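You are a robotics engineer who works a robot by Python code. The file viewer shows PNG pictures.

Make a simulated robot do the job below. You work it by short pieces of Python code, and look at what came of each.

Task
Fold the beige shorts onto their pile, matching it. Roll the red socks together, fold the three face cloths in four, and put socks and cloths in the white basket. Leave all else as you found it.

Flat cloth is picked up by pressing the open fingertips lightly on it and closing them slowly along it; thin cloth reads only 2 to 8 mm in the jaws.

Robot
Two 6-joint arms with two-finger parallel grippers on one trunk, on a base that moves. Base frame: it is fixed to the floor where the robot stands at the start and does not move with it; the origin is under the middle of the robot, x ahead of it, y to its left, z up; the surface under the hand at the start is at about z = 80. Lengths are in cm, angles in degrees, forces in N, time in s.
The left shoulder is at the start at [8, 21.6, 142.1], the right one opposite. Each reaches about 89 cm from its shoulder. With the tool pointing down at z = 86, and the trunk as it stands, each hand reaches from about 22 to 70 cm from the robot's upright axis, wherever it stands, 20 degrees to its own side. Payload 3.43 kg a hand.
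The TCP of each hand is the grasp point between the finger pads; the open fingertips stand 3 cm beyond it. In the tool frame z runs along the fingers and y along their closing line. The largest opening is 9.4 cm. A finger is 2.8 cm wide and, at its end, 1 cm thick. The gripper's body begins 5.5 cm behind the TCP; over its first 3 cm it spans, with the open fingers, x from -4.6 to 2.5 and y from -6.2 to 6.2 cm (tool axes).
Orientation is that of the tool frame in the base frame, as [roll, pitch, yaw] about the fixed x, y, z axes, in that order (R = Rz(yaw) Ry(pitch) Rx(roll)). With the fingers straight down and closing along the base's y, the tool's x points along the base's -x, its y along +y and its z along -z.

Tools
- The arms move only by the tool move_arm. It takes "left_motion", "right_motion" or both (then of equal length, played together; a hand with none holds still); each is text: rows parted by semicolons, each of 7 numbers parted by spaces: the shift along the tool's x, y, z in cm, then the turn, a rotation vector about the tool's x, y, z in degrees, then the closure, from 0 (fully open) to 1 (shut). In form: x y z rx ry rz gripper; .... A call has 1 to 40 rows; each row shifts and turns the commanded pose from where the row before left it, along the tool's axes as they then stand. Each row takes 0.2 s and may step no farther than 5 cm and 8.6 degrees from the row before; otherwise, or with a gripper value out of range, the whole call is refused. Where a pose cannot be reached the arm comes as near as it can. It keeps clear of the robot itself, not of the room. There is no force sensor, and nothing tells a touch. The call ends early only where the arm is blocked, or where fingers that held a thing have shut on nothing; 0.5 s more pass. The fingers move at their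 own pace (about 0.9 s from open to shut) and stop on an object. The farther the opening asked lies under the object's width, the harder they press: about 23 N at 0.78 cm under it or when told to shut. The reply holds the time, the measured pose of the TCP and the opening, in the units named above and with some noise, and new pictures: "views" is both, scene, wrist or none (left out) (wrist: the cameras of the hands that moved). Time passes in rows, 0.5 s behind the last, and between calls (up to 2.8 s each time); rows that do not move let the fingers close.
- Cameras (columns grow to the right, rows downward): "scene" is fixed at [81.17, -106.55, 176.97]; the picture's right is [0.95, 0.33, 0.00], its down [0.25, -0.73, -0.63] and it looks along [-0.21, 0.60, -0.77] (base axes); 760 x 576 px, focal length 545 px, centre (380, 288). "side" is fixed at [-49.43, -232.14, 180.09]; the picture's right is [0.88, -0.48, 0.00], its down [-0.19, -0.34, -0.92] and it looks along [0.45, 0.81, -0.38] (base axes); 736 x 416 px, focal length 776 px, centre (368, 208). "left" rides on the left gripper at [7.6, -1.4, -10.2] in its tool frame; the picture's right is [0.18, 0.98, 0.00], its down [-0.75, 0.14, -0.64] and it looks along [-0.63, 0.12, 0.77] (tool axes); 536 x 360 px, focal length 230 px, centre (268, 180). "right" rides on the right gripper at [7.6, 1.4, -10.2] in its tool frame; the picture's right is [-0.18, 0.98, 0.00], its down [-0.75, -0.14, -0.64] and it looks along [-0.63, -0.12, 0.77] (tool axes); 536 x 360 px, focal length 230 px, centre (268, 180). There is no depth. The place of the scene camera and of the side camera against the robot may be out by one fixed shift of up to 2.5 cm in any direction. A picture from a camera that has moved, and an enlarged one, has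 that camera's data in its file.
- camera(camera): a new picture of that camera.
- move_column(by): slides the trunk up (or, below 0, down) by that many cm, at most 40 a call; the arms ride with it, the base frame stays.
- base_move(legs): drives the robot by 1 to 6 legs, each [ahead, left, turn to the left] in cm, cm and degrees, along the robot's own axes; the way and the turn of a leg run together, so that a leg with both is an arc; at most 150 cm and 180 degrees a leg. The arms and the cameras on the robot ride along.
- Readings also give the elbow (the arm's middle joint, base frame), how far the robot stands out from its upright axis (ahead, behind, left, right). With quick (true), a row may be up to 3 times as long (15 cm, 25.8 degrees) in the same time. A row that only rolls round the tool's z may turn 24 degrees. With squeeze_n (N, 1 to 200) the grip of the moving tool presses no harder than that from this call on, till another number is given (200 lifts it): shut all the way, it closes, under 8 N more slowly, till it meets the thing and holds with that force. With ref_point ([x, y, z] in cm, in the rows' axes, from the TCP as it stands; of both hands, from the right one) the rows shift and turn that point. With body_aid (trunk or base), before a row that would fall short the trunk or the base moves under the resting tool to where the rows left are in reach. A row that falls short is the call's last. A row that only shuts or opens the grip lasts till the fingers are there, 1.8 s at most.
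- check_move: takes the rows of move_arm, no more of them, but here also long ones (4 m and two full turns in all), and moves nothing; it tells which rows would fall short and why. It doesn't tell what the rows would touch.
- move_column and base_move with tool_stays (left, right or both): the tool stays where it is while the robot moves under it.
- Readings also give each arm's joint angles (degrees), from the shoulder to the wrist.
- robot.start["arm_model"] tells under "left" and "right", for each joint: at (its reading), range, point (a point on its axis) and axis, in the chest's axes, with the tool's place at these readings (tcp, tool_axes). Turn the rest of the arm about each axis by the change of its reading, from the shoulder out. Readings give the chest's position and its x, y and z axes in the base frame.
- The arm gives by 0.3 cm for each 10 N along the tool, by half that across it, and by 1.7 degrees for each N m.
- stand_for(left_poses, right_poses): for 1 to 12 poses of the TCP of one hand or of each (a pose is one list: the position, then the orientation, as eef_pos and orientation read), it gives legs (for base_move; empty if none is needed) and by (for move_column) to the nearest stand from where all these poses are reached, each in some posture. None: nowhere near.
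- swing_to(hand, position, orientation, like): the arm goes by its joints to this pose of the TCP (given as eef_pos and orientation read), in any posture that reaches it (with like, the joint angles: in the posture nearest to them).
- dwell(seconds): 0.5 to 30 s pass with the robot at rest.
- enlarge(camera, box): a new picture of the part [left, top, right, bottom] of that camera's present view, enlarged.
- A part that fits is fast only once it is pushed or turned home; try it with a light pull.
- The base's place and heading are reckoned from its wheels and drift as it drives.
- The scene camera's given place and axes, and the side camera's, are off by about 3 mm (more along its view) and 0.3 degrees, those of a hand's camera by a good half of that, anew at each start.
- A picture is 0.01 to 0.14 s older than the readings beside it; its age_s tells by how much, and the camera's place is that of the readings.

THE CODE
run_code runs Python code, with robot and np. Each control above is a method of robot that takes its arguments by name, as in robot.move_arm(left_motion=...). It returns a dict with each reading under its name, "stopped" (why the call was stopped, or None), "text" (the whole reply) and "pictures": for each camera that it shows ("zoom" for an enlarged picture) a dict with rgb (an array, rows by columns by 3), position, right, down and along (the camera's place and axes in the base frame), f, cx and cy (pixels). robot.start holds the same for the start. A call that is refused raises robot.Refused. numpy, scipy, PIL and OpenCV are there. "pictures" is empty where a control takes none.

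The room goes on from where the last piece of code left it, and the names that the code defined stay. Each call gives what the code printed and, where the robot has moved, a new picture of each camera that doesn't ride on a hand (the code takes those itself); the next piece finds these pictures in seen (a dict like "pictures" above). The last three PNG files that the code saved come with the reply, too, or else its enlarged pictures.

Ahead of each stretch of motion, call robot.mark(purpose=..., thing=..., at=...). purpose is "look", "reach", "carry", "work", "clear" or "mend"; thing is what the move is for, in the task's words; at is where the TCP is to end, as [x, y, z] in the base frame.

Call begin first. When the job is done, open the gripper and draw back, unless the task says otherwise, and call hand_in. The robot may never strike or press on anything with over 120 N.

Request:
begin()

```text
The code runs in /workdir/runs/start0.
time: 0.0
left_eef_pos: [54.01, 24.39, 98.66]
left_orientation: [-180.0, 0.0, -180.0]
left_opening: 9.39
left_joint angles: [3.5, 19.7, 0.0, 95.1, 0.0, -114.9, -3.5]
left_elbow: [23.7, 22.5, 109.2]
right_eef_pos: [50.23, -17.36, 91.26]
right_orientation: [179.8, -0.1, 179.8]
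right_opening: 9.39
right_joint angles: [-5.6, 11.4, 0.0, 93.4, 0.2, -104.8, 5.9]
right_elbow: [18.7, -20.5, 107.3]
trunk travel left (down, up): [-75.2, 8.8]
robot x, y, heading: [-0.03, -0.35, -0.1]
stands out: [59.0, 33.0, 31.0, 30.0]
chest position: [0.03, -0.0, 142.05]
chest axes: [[1.0, 0.0, -0.0002], [0.0, 1.0, 0.0], [0.0002, 0.0, 1.0]]
at 0 s; pictures: scene, side
```

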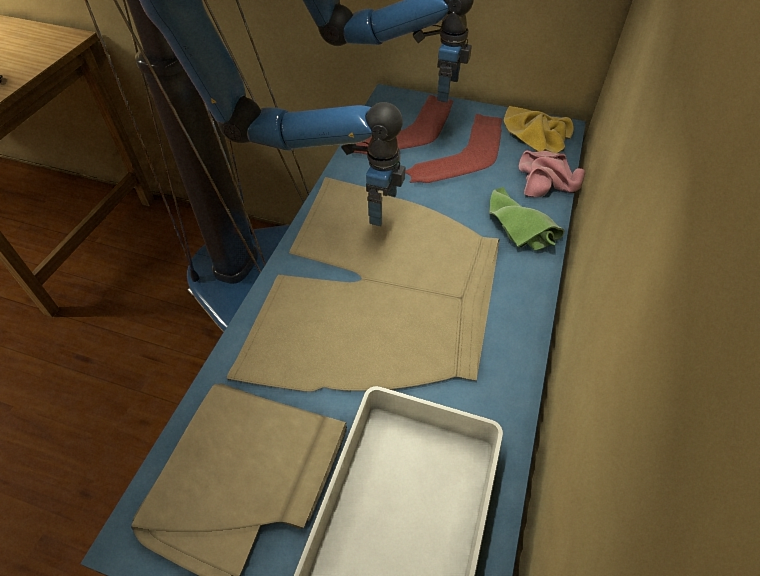

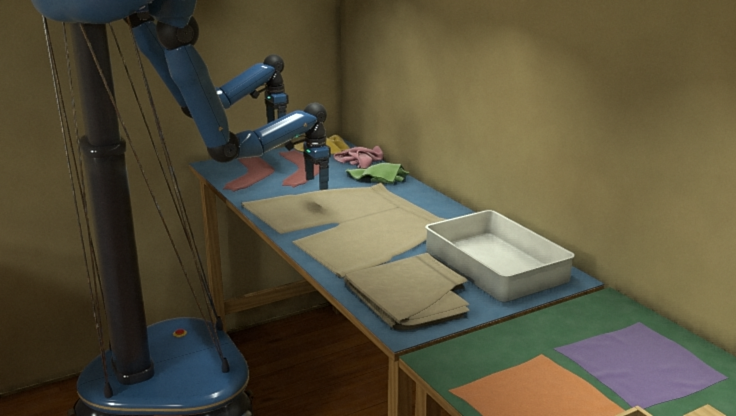

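```python
from PIL import Image
import json
print({k:v for k,v in robot.start.items() if k not in('pictures','text')})
def save(p,name,scale=1):
    im=Image.fromarray(p['rgb'])
    if scale!=1: im=im.resize((int(im.width*scale),int(im.height*scale)),Image.LANCZOS)
    im.save(name)
S0=robot.start['pictures']
for c in ['left','right']:
    r=robot.camera(camera=c)
    p=r['pictures'][c]
    print({k:v for k,v in p.items() if k!='rgb'})
    save(p,c+'.png',2)
r=robot.enlarge(camera='scene',box=[100,350,380,576])
save(r['pictures']['zoom'],'z1.png')
print({k:v for k,v in r['pictures']['zoom'].items() if k!='rgb'}, r['pictures']['zoom']['rgb'].shape)
```

```text
{'stopped': None, 'time': 0.0, 'left_eef_pos': [54.01, 24.39, 98.66], 'left_orientation': [-180.0, 0.0, -180.0], 'left_opening': 9.39, 'left_joint angles': [3.5, 19.7, 0.0, 95.1, 0.0, -114.9, -3.5], 'left_elbow': [23.7, 22.5, 109.2], 'right_eef_pos': [50.23, -17.36, 91.26], 'right_orientation': [179.8, -0.1, 179.8], 'right_opening': 9.39, 'right_joint angles': [-5.6, 11.4, 0.0, 93.4, 0.2, -104.8, 5.9], 'right_elbow': [18.7, -20.5, 107.3], 'trunk travel left (down, up)': [-75.2, 8.8], 'robot x, y, heading': [-0.03, -0.35, -0.1], 'stands out': [59.0, 33.0, 31.0, 30.0], 'chest position': [0.03, -0.0, 142.05], 'chest axes': [[1.0, 0.0, -0.0002], [0.0, 1.0, 0.0], [0.0002, 0.0, 1.0]], 'arm_model': {'left': {'at': [3.52, 19.71, 0.0, 95.15, 0.01, -114.88, -3.51], 'range': [[-107.0, 107.0], [-66.0, 124.0], [0.0, 0.0], [2.0, 147.0], [-164.0, 164.0], [-115.0, 115.0], [-172.0, 172.0]], 'point': [[7.96, 21.56, 10.21], [7.97, 21.56, 0.02], [11.63, 21.79, -10.21], [23.65, 22.52, -32.84], [34.41, 23.19, -31.93], [53.96, 24.39, -22.85], [53.96, 24.39, -29.85]], 'axis': [[-0.0002, 0.0, 1.0], [0.0613, -0.9981, 0.0], [0.0, 0.0, 0.0],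 [0.0613, -0.9981, 0.0], [-0.9055, -0.0556, -0.4206], [0.0612, -0.9981, 0.0002], [0.0001, 0.0002, 1.0]], 'slides': [False, False, False, False, False, False, False], 'tcp': [53.96, 24.38, -43.35], 'tool_axes': [[-1.0, -0.0001, 0.0001], [-0.0001, 1.0, -0.0002], [-0.0001, -0.0002, -1.0]]}, 'right': {'at': [-5.6, 11.39, 0.0, 93.38, 0.19, -104.81, 5.86], 'range': [[-107.0, 107.0], [-66.0, 124.0], [0.0, 0.0], [2.0, 147.0], [-164.0, 164.0], [-115.0, 115.0], [-172.0, 172.0]], 'point': [[7.96, -21.57, 10.21], [7.97, -21.57, 0.02], [10.11, -21.36, -10.64], [18.71, -20.51, -34.77], [29.43, -19.46, -35.76], [50.21, -17.42, -30.25], [50.2, -17.4, -37.25]], 'axis': [[0.0002, 0.0, -1.0], [0.0976, -0.9952, 0.0], [0.0, 0.0, 0.0], [0.0976, -0.9952, 0.0], [0.9623, 0.0944, 0.2552], [0.0984, -0.9951, -0.0032], [-0.0008, 0.0031, -1.0]], 'slides': [False, False, False, False, False, False, False], 'tcp': [50.19, -17.36, -50.75], 'tool_axes': [[-1.0, 0.0037, 0.0008], [0.0037, 1.0, 0.0031], [-0.0008, 0.0031, -1.0]]}}}
{'position': array([ 46.3 ,  23.02, 108.93]), 'right': array([-1.841e-01,  9.829e-01, -6.000e-04]), 'down': array([0.7542, 0.1417, 0.6412]), 'along': array([ 0.6304,  0.1175, -0.7674]), 'f': 229.5, 'cx': 268.0, 'cy': 180.0, 'age_s': 0.026}
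{'position': array([ 42.65, -15.87, 101.49]), 'right': array([0.1877, 0.9822, 0.0021]), 'down': array([ 0.754 , -0.1454,  0.6407]), 'along': array([ 0.6296, -0.1186, -0.7679]), 'f': 229.5, 'cx': 268.0, 'cy': 180.0, 'age_s': 0.054}
{'position': array([  81.17, -106.55,  176.97]), 'right': array([0.9453, 0.3262, 0.    ]), 'down': array([ 0.2527, -0.7321, -0.6326]), 'along': array([-0.2064,  0.598 , -0.7744]), 'f': 1388.2, 'cx': 736.8, 'cy': -158.0, 'age_s': 0.037} (576, 760, 3)
at 0 s; pictures: left.png, right.png, z1.png
```

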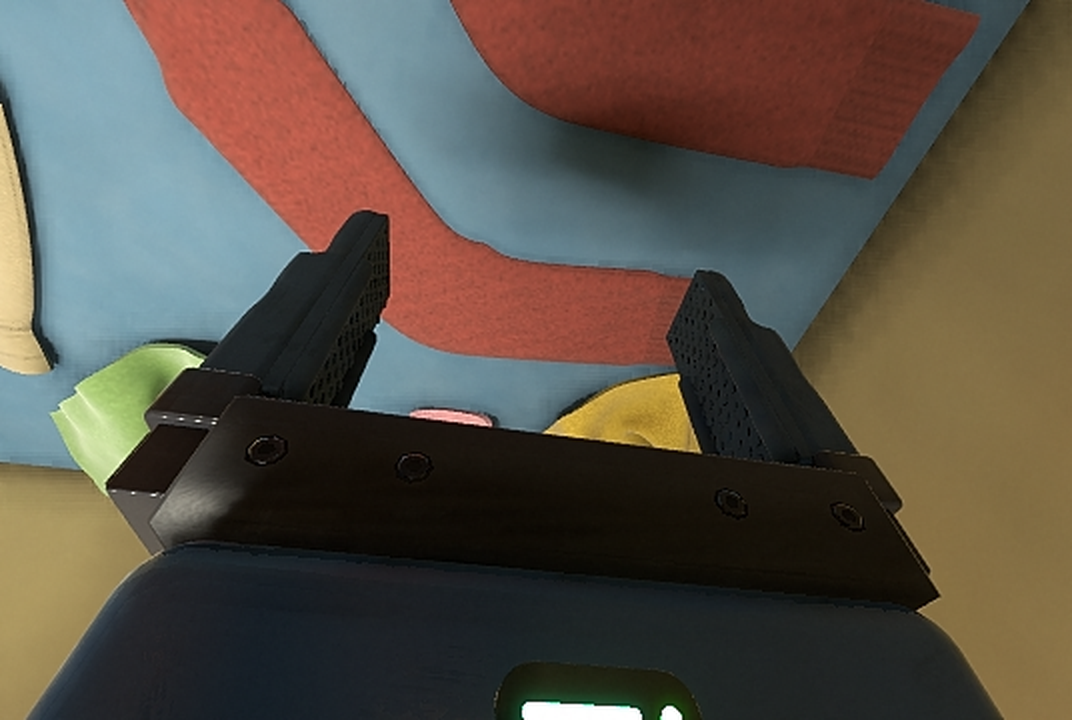

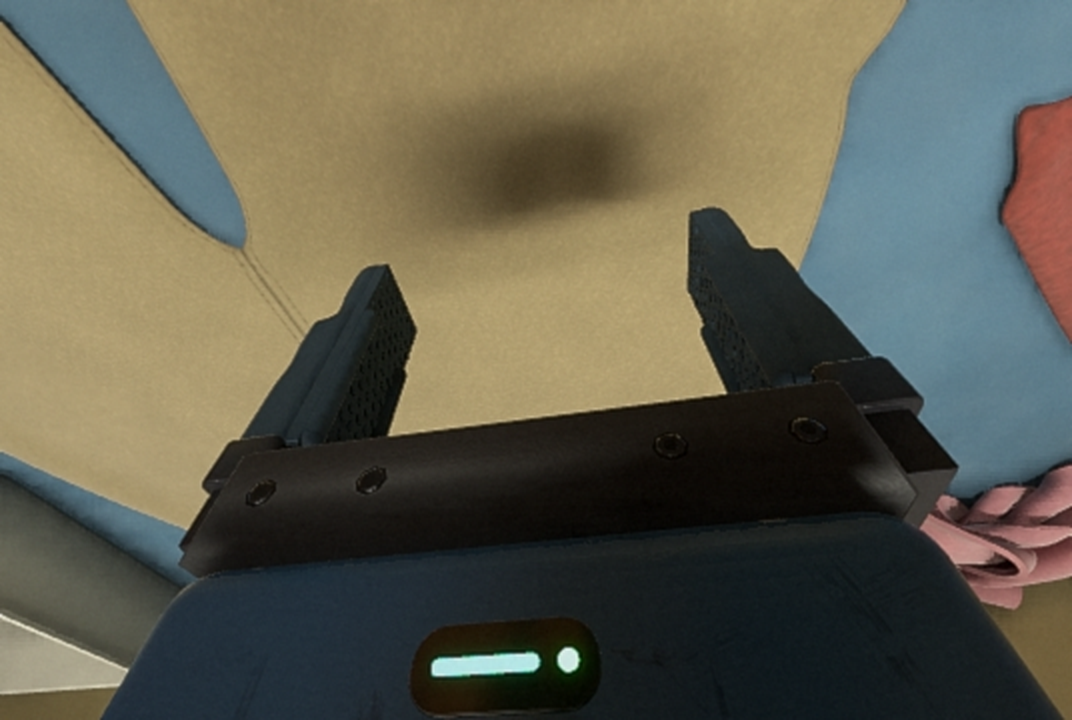

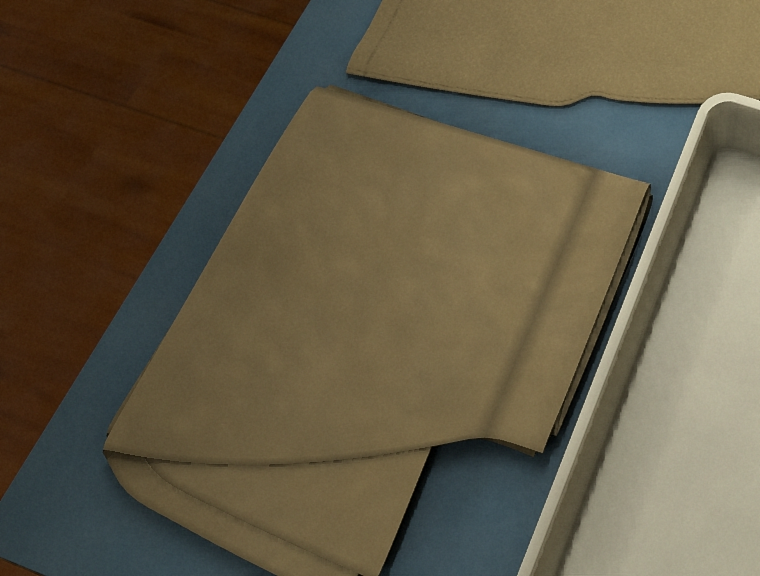

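```python
import cv2
from PIL import ImageDraw
def ray(p,u,v):
    d=np.array(p['along'])+np.array(p['right'])*(u-p['cx'])/p['f']+np.array(p['down'])*(v-p['cy'])/p['f']
    return np.array(p['position'],float),d/np.linalg.norm(d)
def px2z(p,u,v,z=80):
    o,d=ray(p,u,v); return o+d*(z-o[2])/d[2]
def proj(p,X):
    X=np.asarray(X,float)-np.array(p['position'])
    a=X@np.array(p['along'])
    return np.stack([p['cx']+p['f']*(X@np.array(p['right']))/a, p['cy']+p['f']*(X@np.array(p['down']))/a],-1)
def tri(obs):
    A=np.zeros((3,3));b=np.zeros(3)
    for p,u,v in obs:
        o,d=ray(p,u,v);M=np.eye(3)-np.outer(d,d);A+=M;b+=M@o
    X=np.linalg.solve(A,b)
    res=[np.linalg.norm(np.cross(X-ray(p,u,v)[0],ray(p,u,v)[1])) for p,u,v in obs]
    return X,res
def ortho(p,xr,yr,z=80,s=8,grid=10,name=None,gain=1.0):
    # top-down: up = +x, left = +y
    H=int((xr[1]-xr[0])*s);W=int((yr[1]-yr[0])*s)
    xs=xr[1]-(np.arange(H)+.5)/s; ys=yr[1]-(np.arange(W)+.5)/s
    X,Y=np.meshgrid(xs,ys,indexing='ij')
    P=np.stack([X,Y,np.full_like(X,z)],-1)
    uv=proj(p,P).astype(np.float32)
    im=cv2.remap(p['rgb'],uv[...,0]-0.5,uv[...,1]-0.5,cv2.INTER_CUBIC)
    im=np.clip(im*gain,0,255).astype(np.uint8)
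    I=Image.fromarray(im);D=ImageDraw.Draw(I,'RGBA')
    if grid:
        for x in np.arange(np.ceil(xr[0]/grid)*grid,xr[1],grid):
            r=(xr[1]-x)*s;D.line([(0,r),(W,r)],fill=(255,255,255,70));D.text((2,r),f'{x:.0f}',fill=(255,255,0,255))
        for y in np.arange(np.ceil(yr[0]/grid)*grid,yr[1],grid):
            c=(yr[1]-y)*s;D.line([(c,0),(c,H)],fill=(255,255,255,70));D.text((c+2,2),f'{y:.0f}',fill=(255,255,0,255))
    if name: I.save(name)
    return I
sc=robot.camera(camera='scene')['pictures']['scene']
sd=robot.camera(camera='side')['pictures']['side']
ortho(sc,(20,100),(-115,50),80,8,10,'o1.png',1.3)
r=robot.enlarge(camera='side',box=[330,200,600,350]); zs=r['pictures']['zoom'];save(zs,'z1.png',1.5)
r=robot.enlarge(camera='scene',box=[340,70,620,280]); zc=r['pictures']['zoom'];save(zc,'z2.png',1.5)
```

```text
at 0 s; pictures: o1.png, z1.png, z2.png
```

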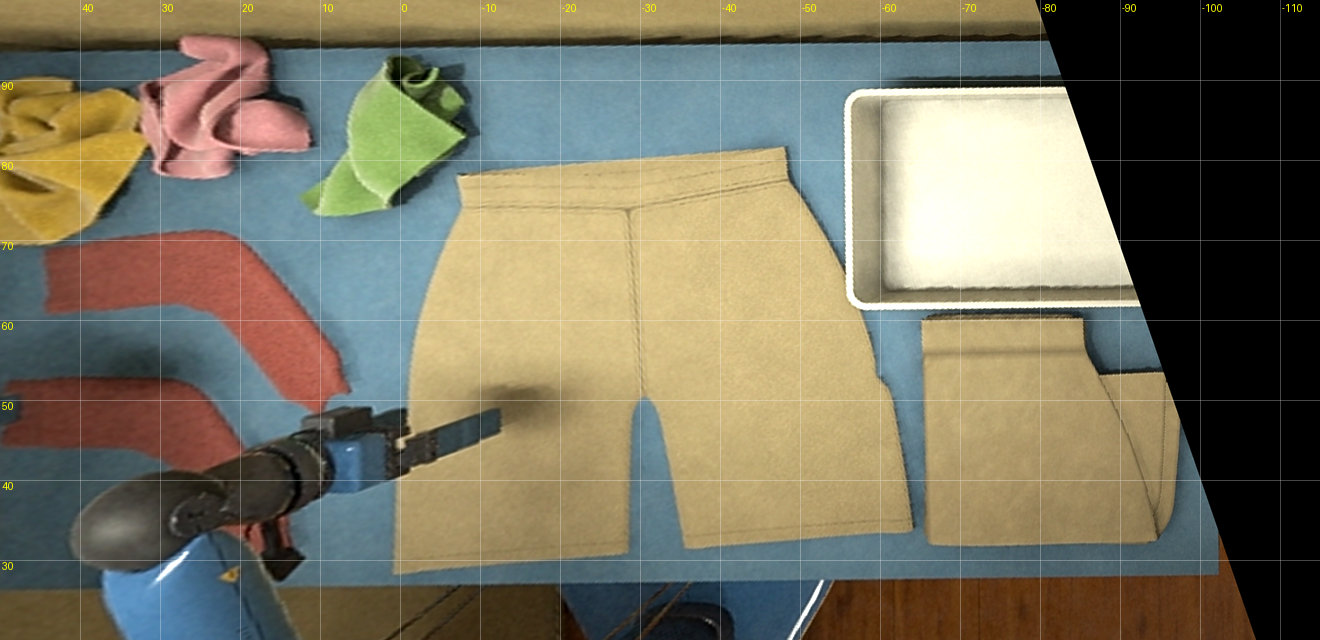

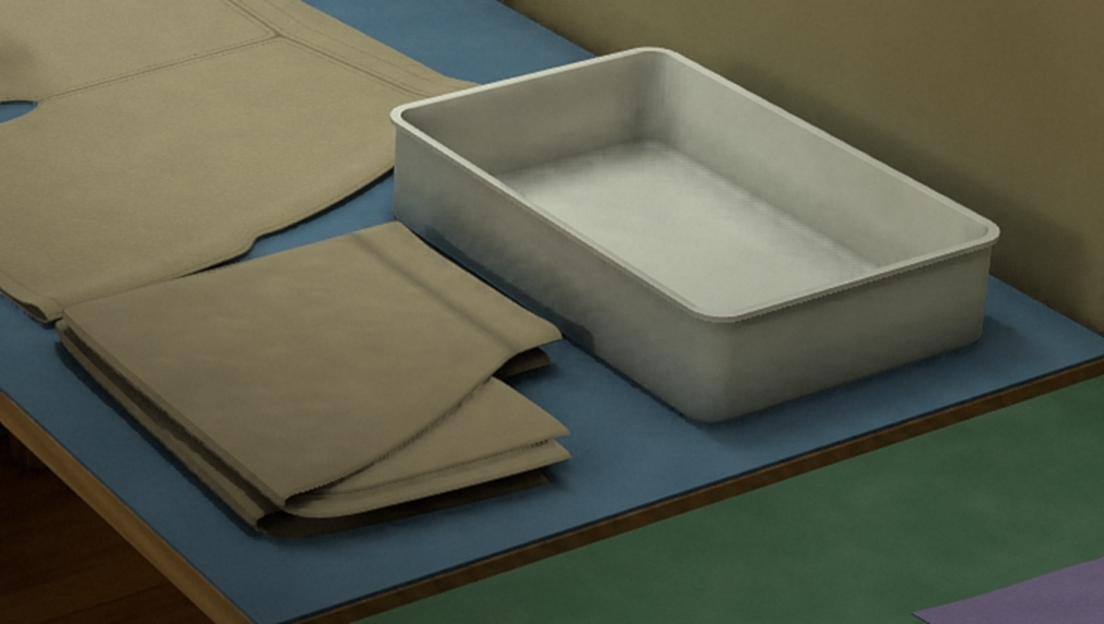

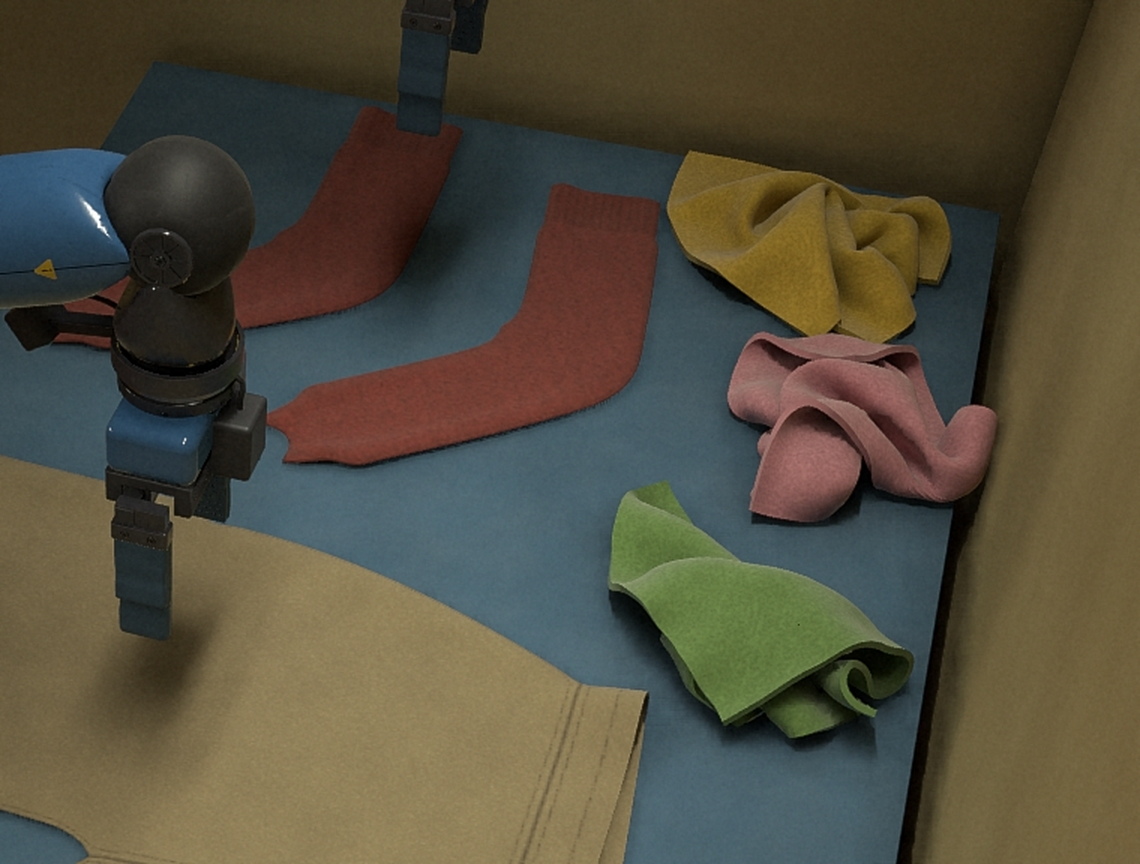

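```python
def zoom(cam,box,name=None,scale=1.0,gain=1.0):
    p=robot.enlarge(camera=cam,box=box)['pictures']['zoom']
    if name:
        im=Image.fromarray(np.clip(p['rgb']*gain,0,255).astype(np.uint8))
        if scale!=1: im=im.resize((int(im.width*scale),int(im.height*scale)),Image.LANCZOS)
        im.save(name)
    return p
za=zoom('side',[0,100,460,416],'z1.png',1.6,1.8)
zb=zoom('side',[335,240,480,335],'z2.png',1.6,1.6)
zc2=zoom('scene',[150,120,400,340],'z3.png',1.4,1.8)
print(za['rgb'].shape,zb['rgb'].shape)
```

```text
(416, 736, 3) (416, 736, 3)
at 0 s; pictures: z1.png, z2.png, z3.png
```

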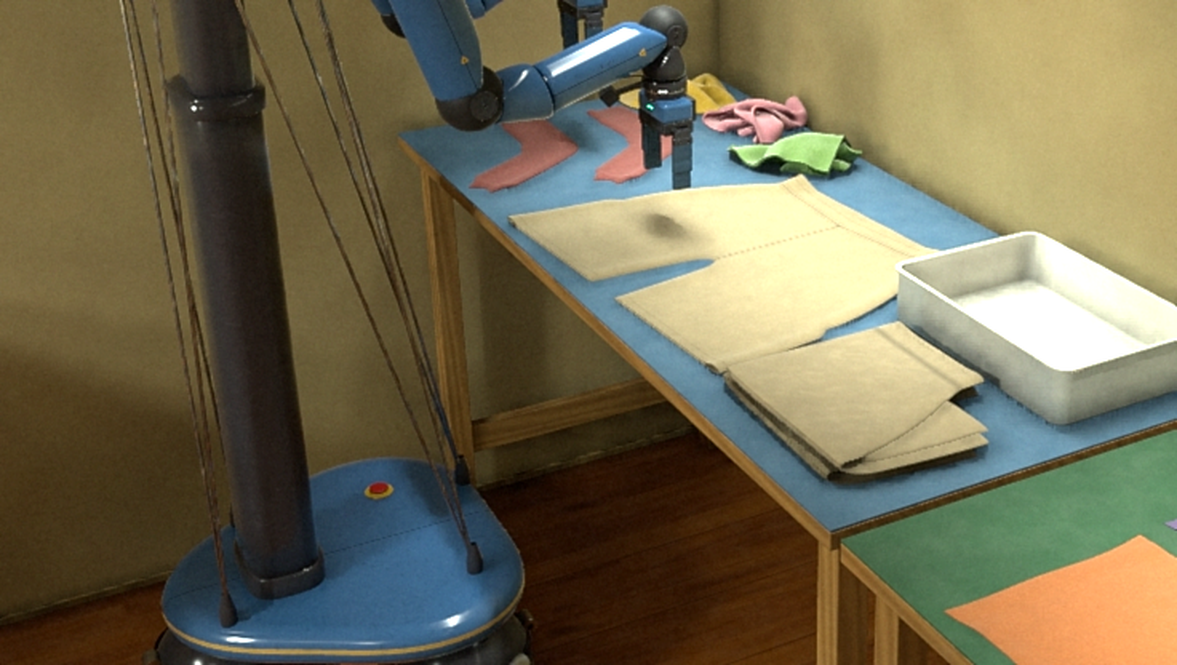

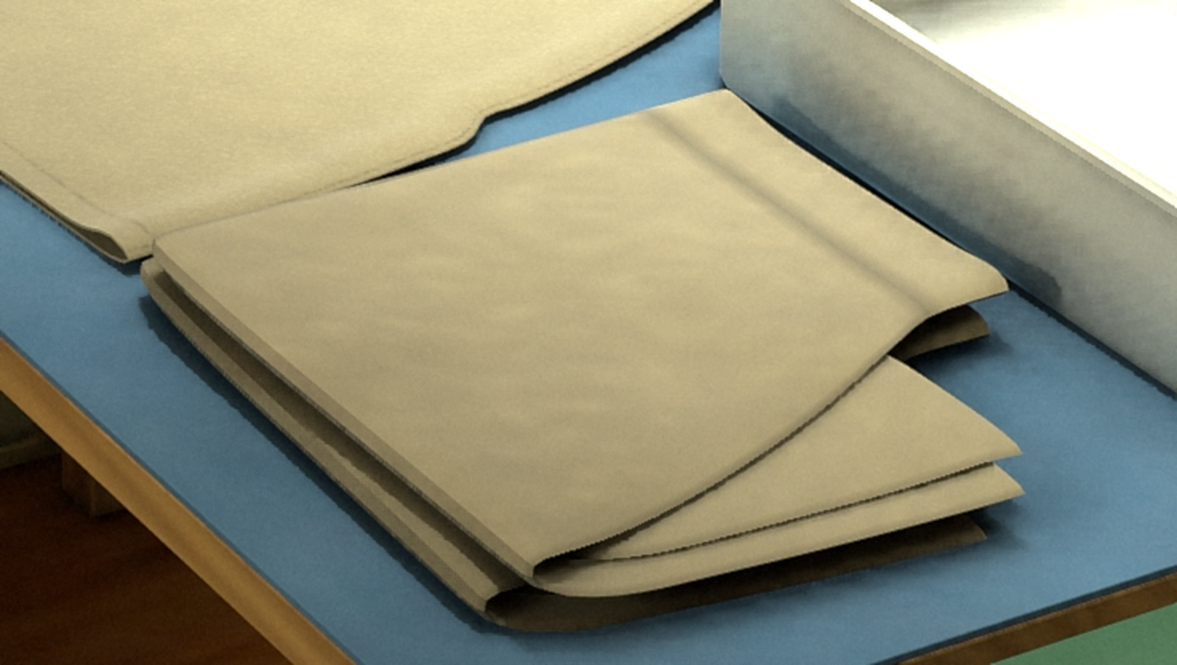

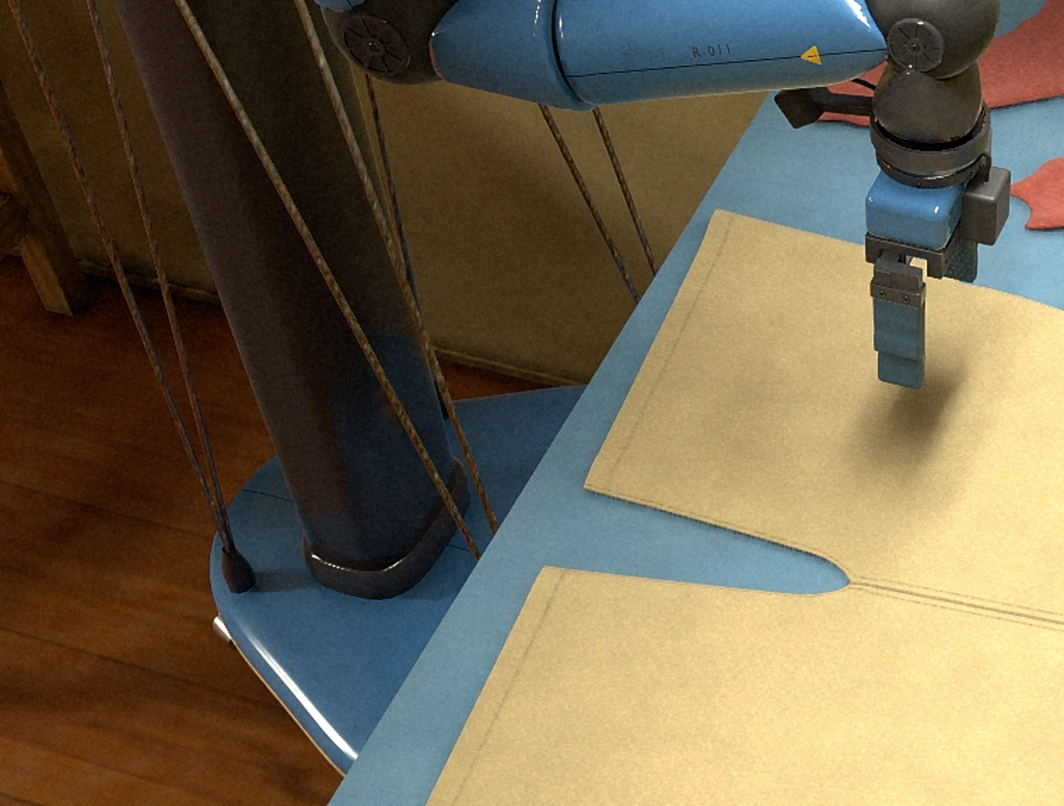

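```python
from scipy.spatial.transform import Rotation as Rot
def R_of(o): return Rot.from_euler('xyz',o,degrees=True).as_matrix()
def o_of(R): return Rot.from_matrix(R).as_euler('xyz',degrees=True)
ST=dict(robot.start)
def finger_pts(pos,o,op):
    R=R_of(o);pts=[]
    for s in(-1,1):
        for x in(-1.4,1.4):
            for t in (0,1.0):
                pts.append(np.array(pos)+R@np.array([x,s*(op/2+t),3]))
    return np.array(pts)
def overlay(p,pts,name,scale=1.5,gain=1.6):
    im=Image.fromarray(np.clip(p['rgb']*gain,0,255).astype(np.uint8)); im=im.resize((int(im.width*scale),int(im.height*scale)),Image.LANCZOS)
    D=ImageDraw.Draw(im)
    for (u,v) in proj(p,pts)*scale:
        D.ellipse([u-3,v-3,u+3,v+3],outline=(255,0,0))
    im.save(name)
fr=finger_pts(ST['right_eef_pos'],ST['right_orientation'],9.39);fl=finger_pts(ST['left_eef_pos'],ST['left_orientation'],9.39)
c1=zoom('scene',[320,150,446,246]);overlay(c1,fr,'z1.png',1)
c2=zoom('scene',[390,30,516,126]);overlay(c2,fl,'z2.png',1)
c3=zoom('side',[240,110,380,200]);overlay(c3,np.vstack([fr,fl]),'z3.png',1.5)
print(proj(c1,fr).round(1),proj(c2,fl).round(1),proj(c3,fr).round(1)*1.5)
```

```text
[[352.1 483.8]
 [343.4 501.3]
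 [283.5 466.7]
 [274.6 484.1]
 [429.7 326.5]
 [437.6 310.6]
 [363.7 310.9]
 [371.9 295.1]] [[324.5 468.4]
 [318.7 480.6]
 [263.1 456.7]
 [257.  468.8]
 [377.2 358.6]
 [382.5 347.4]
 [317.8 347.8]
 [323.4 336.7]] [[675.   582.  ]
 [684.45 589.05]
 [620.55 592.65]
 [629.85 599.7 ]
 [589.2  518.25]
 [580.35 511.65]
 [535.95 528.15]
 [527.25 521.55]]
at 0 s; pictures: z1.png, z2.png, z3.png
```

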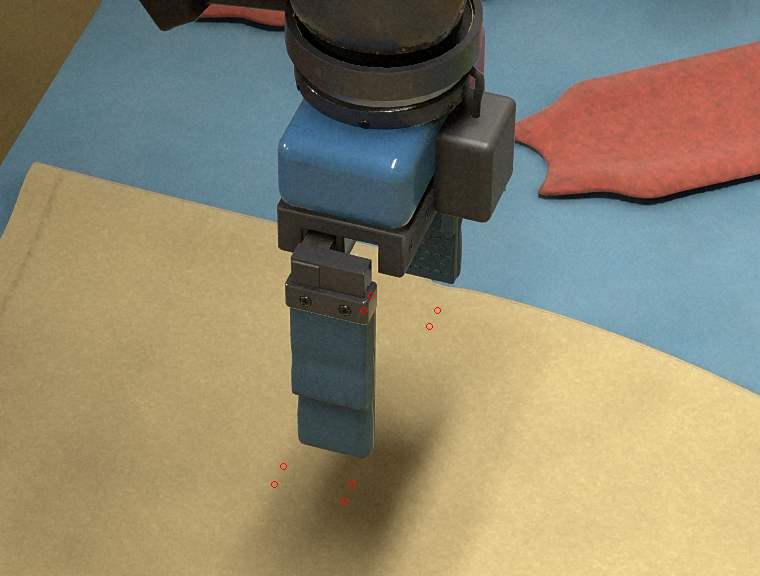

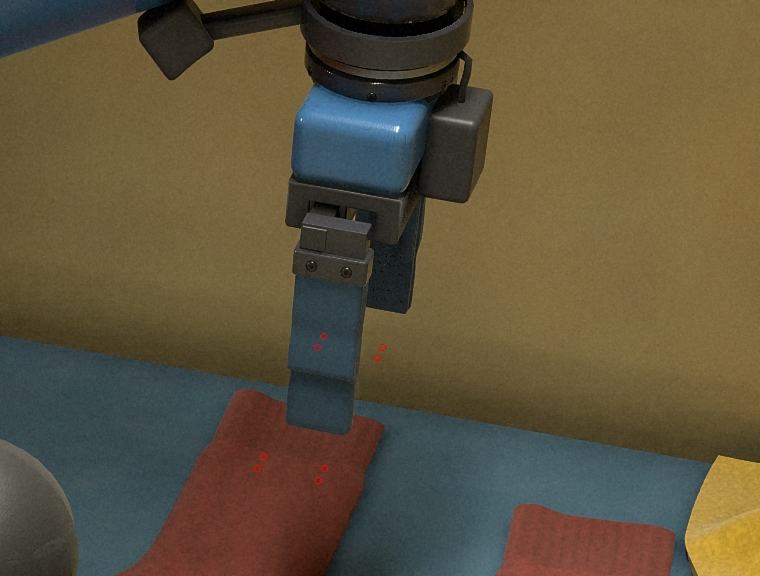

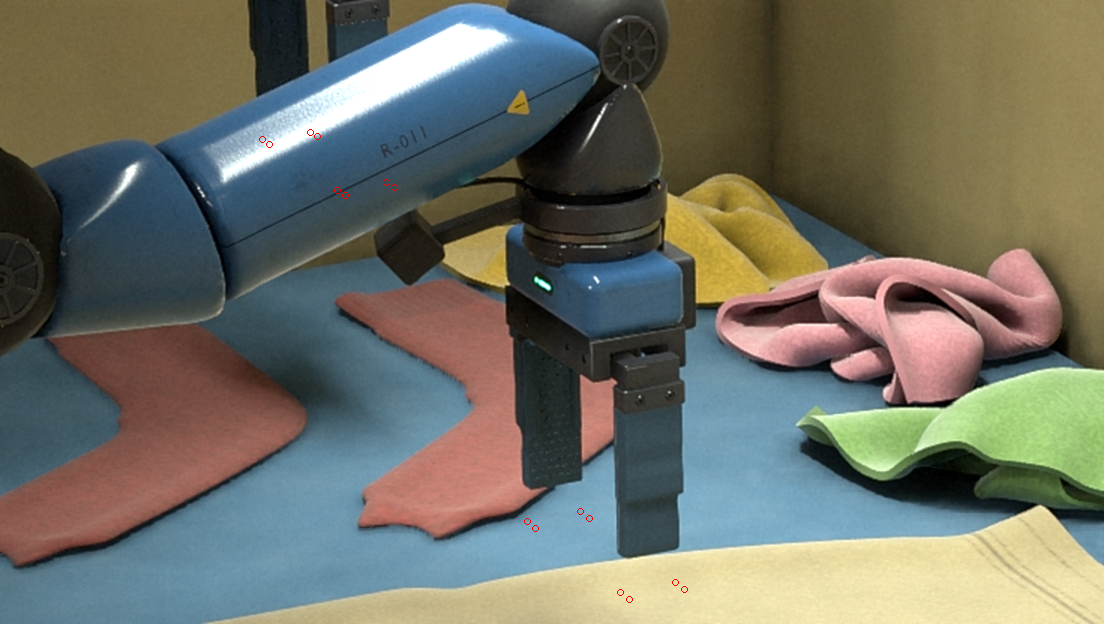

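```python
from scipy.optimize import least_squares
obs=[('scene',c1,fr[1],(369,458)),('scene',c1,fr[3],(298,443)),('scene',c1,fr[4],(456,284)),
('scene',c2,fl[1],(350,435)),('scene',c2,fl[3],(288,425)),('scene',c2,fl[4],(408,313)),
('side',c3,fr[1],(679/1.5,549/1.5)),('side',c3,fr[3],(624/1.5,558/1.5)),('side',c3,fr[4],(582/1.5,480/1.5)),('side',c3,fr[6],(529/1.5,489/1.5))]
def f(s):
    return np.concatenate([proj(dict(p,position=p['position']+s),X)-np.array(uv) for c,p,X,uv in obs])
r=least_squares(f,np.zeros(3));print(r.x,r.fun.round(1))
wl=robot.camera(camera='left')['pictures']['left'];wr=robot.camera(camera='right')['pictures']['right']
SH=r.x
def fix(p,cam='scene'): return dict(p,position=np.array(p['position'])+SH)
a=ortho(fix(sc),(30,85),(-45,55),80,10,10,None,1.4)
b=ortho(wl,(30,85),(0,55),80,10,10)
c=ortho(wr,(30,85),(-45,15),80,10,10)
a.save('o1.png');b.save('o2.png');c.save('o3.png')
```

```text
[-0.66119509 -1.42998114 -1.38120791] [ 3.  -3.7  4.8 -5.7  1.2 -2.7 -5.4  2.9 -5.3  1.2 -5.9  4.4  2.7 -0.
  3.1  0.9  4.1 -0.2  4.1  0.3]
at 0 s; pictures: o1.png, o2.png, o3.png
```

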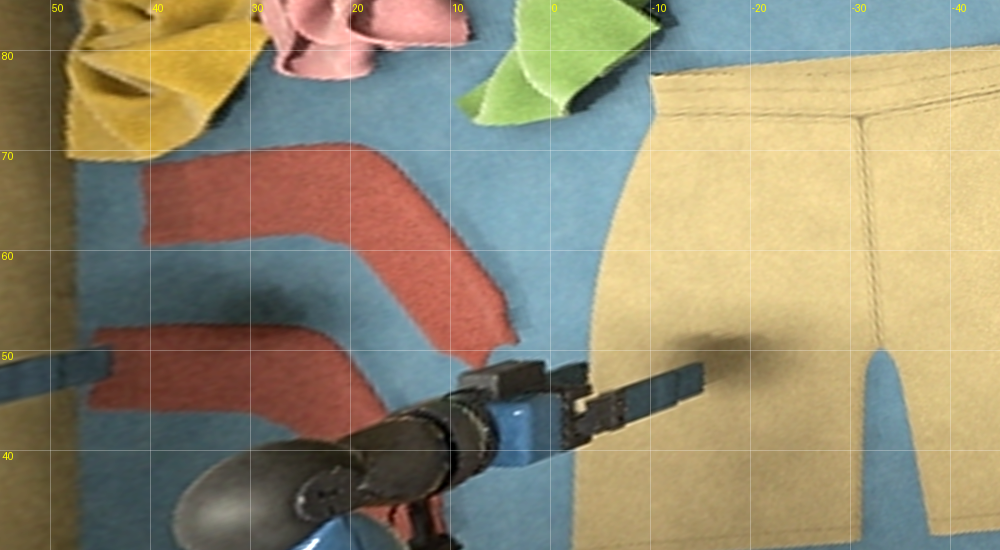

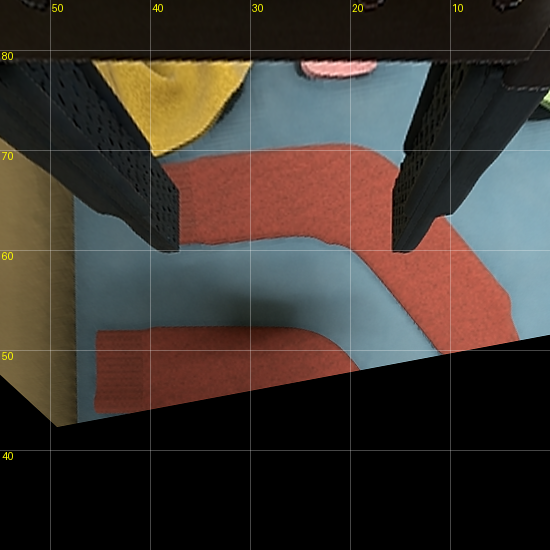

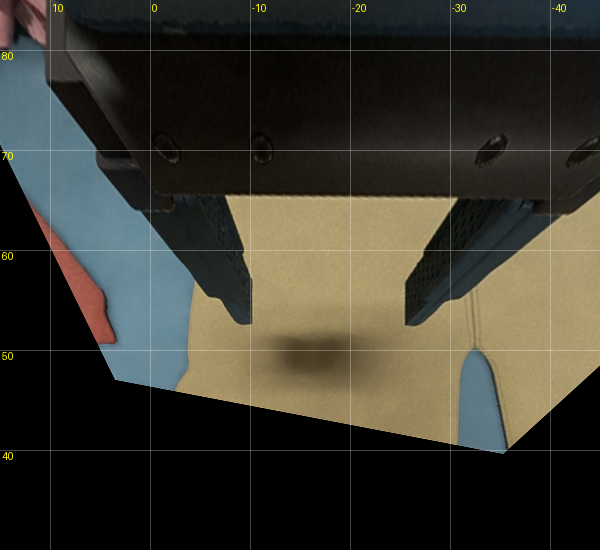

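```python
SH=np.array([-0.66,-1.43,-1.38])
def Z(cam,box):
    p=robot.enlarge(camera=cam,box=[int(b) for b in box])['pictures']['zoom']
    if cam in('scene','side'): p=fix(p)
    return p
def Zat(cam,X,half):
    base={'scene':fix(sc),'side':fix(sd)}[cam]
    u,v=proj(base,X); W,H={'scene':(760,576),'side':(736,416)}[cam]
    hw=half;hh=half*H/W
    u=min(max(u,hw),W-hw);v=min(max(v,hh),H-hh)
    return Z(cam,[u-hw,v-hh,u+hw,v+hh])
def show(p,name,scale=1.4,gain=1.5,pts=None):
    im=Image.fromarray(np.clip(p['rgb']*gain,0,255).astype(np.uint8)); im=im.resize((int(im.width*scale),int(im.height*scale)),Image.LANCZOS)
    if pts is not None:
        D=ImageDraw.Draw(im)
        for (u,v) in proj(p,np.array(pts,float).reshape(-1,3))*scale: D.ellipse([u-3,v-3,u+3,v+3],outline=(255,0,0))
    im.save(name)
s1=Z('scene',[190,165,540,430])
ortho(s1,(22,88),(-72,4),80.3,14,5,'o1.png',1.4)
pz=Z('scene',[100,350,380,576])
# pile corners: waist-right, waist-left, fold-right(top), hem-right(top)
zbf=fix(zb)
for nm,a,b in [('waistR',(544,452),(1007,290)),('waistL',(651,185),(726,90)),('foldR',(104,450),(533,562)),('foldL',(316,89),(157,241))]:
    print(nm,tri([(pz,*a),(zbf,b[0]/1.6,b[1]/1.6)]))
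# shorts / basket
zsf=fix(zs)
print('crotch',tri([(fix(zc2),850/1.4,583/1.4),(zsf,40/1.5,104/1.5),(wr,240/2,248/2)]))
ortho(pz,(22,70),(-105,-60),83.5,16,5,'o2.png',1.6)
ortho(fix(Z('side',[330,200,600,350]) if False else zs),(22,100),(-110,-50),89,12,5,'o3.png',1.3)
```

```text
waistR (array([ 60.38233637, -87.4644688 ,  82.38396834]), [np.float64(0.07494018413654029), np.float64(0.0749401841365318)])
waistL (array([ 60.23911464, -68.26031244,  82.59382403]), [np.float64(0.06735746896408912), np.float64(0.06735746896409947)])
foldR (array([ 34.07282874, -96.60867387,  82.95926067]), [np.float64(0.05134430219201341), np.float64(0.051344302192006995)])
foldL (array([ 33.70656566, -69.44007408,  82.96147347]), [np.float64(0.022103627562895814), np.float64(0.022103627562904894)])
crotch (array([ 50.28458934, -32.79997805,  79.83577524]), [np.float64(0.15842193282028066), np.float64(0.18176631370651816), np.float64(0.13256451773683187)])
at 0 s; pictures: o1.png, o2.png, o3.png
```

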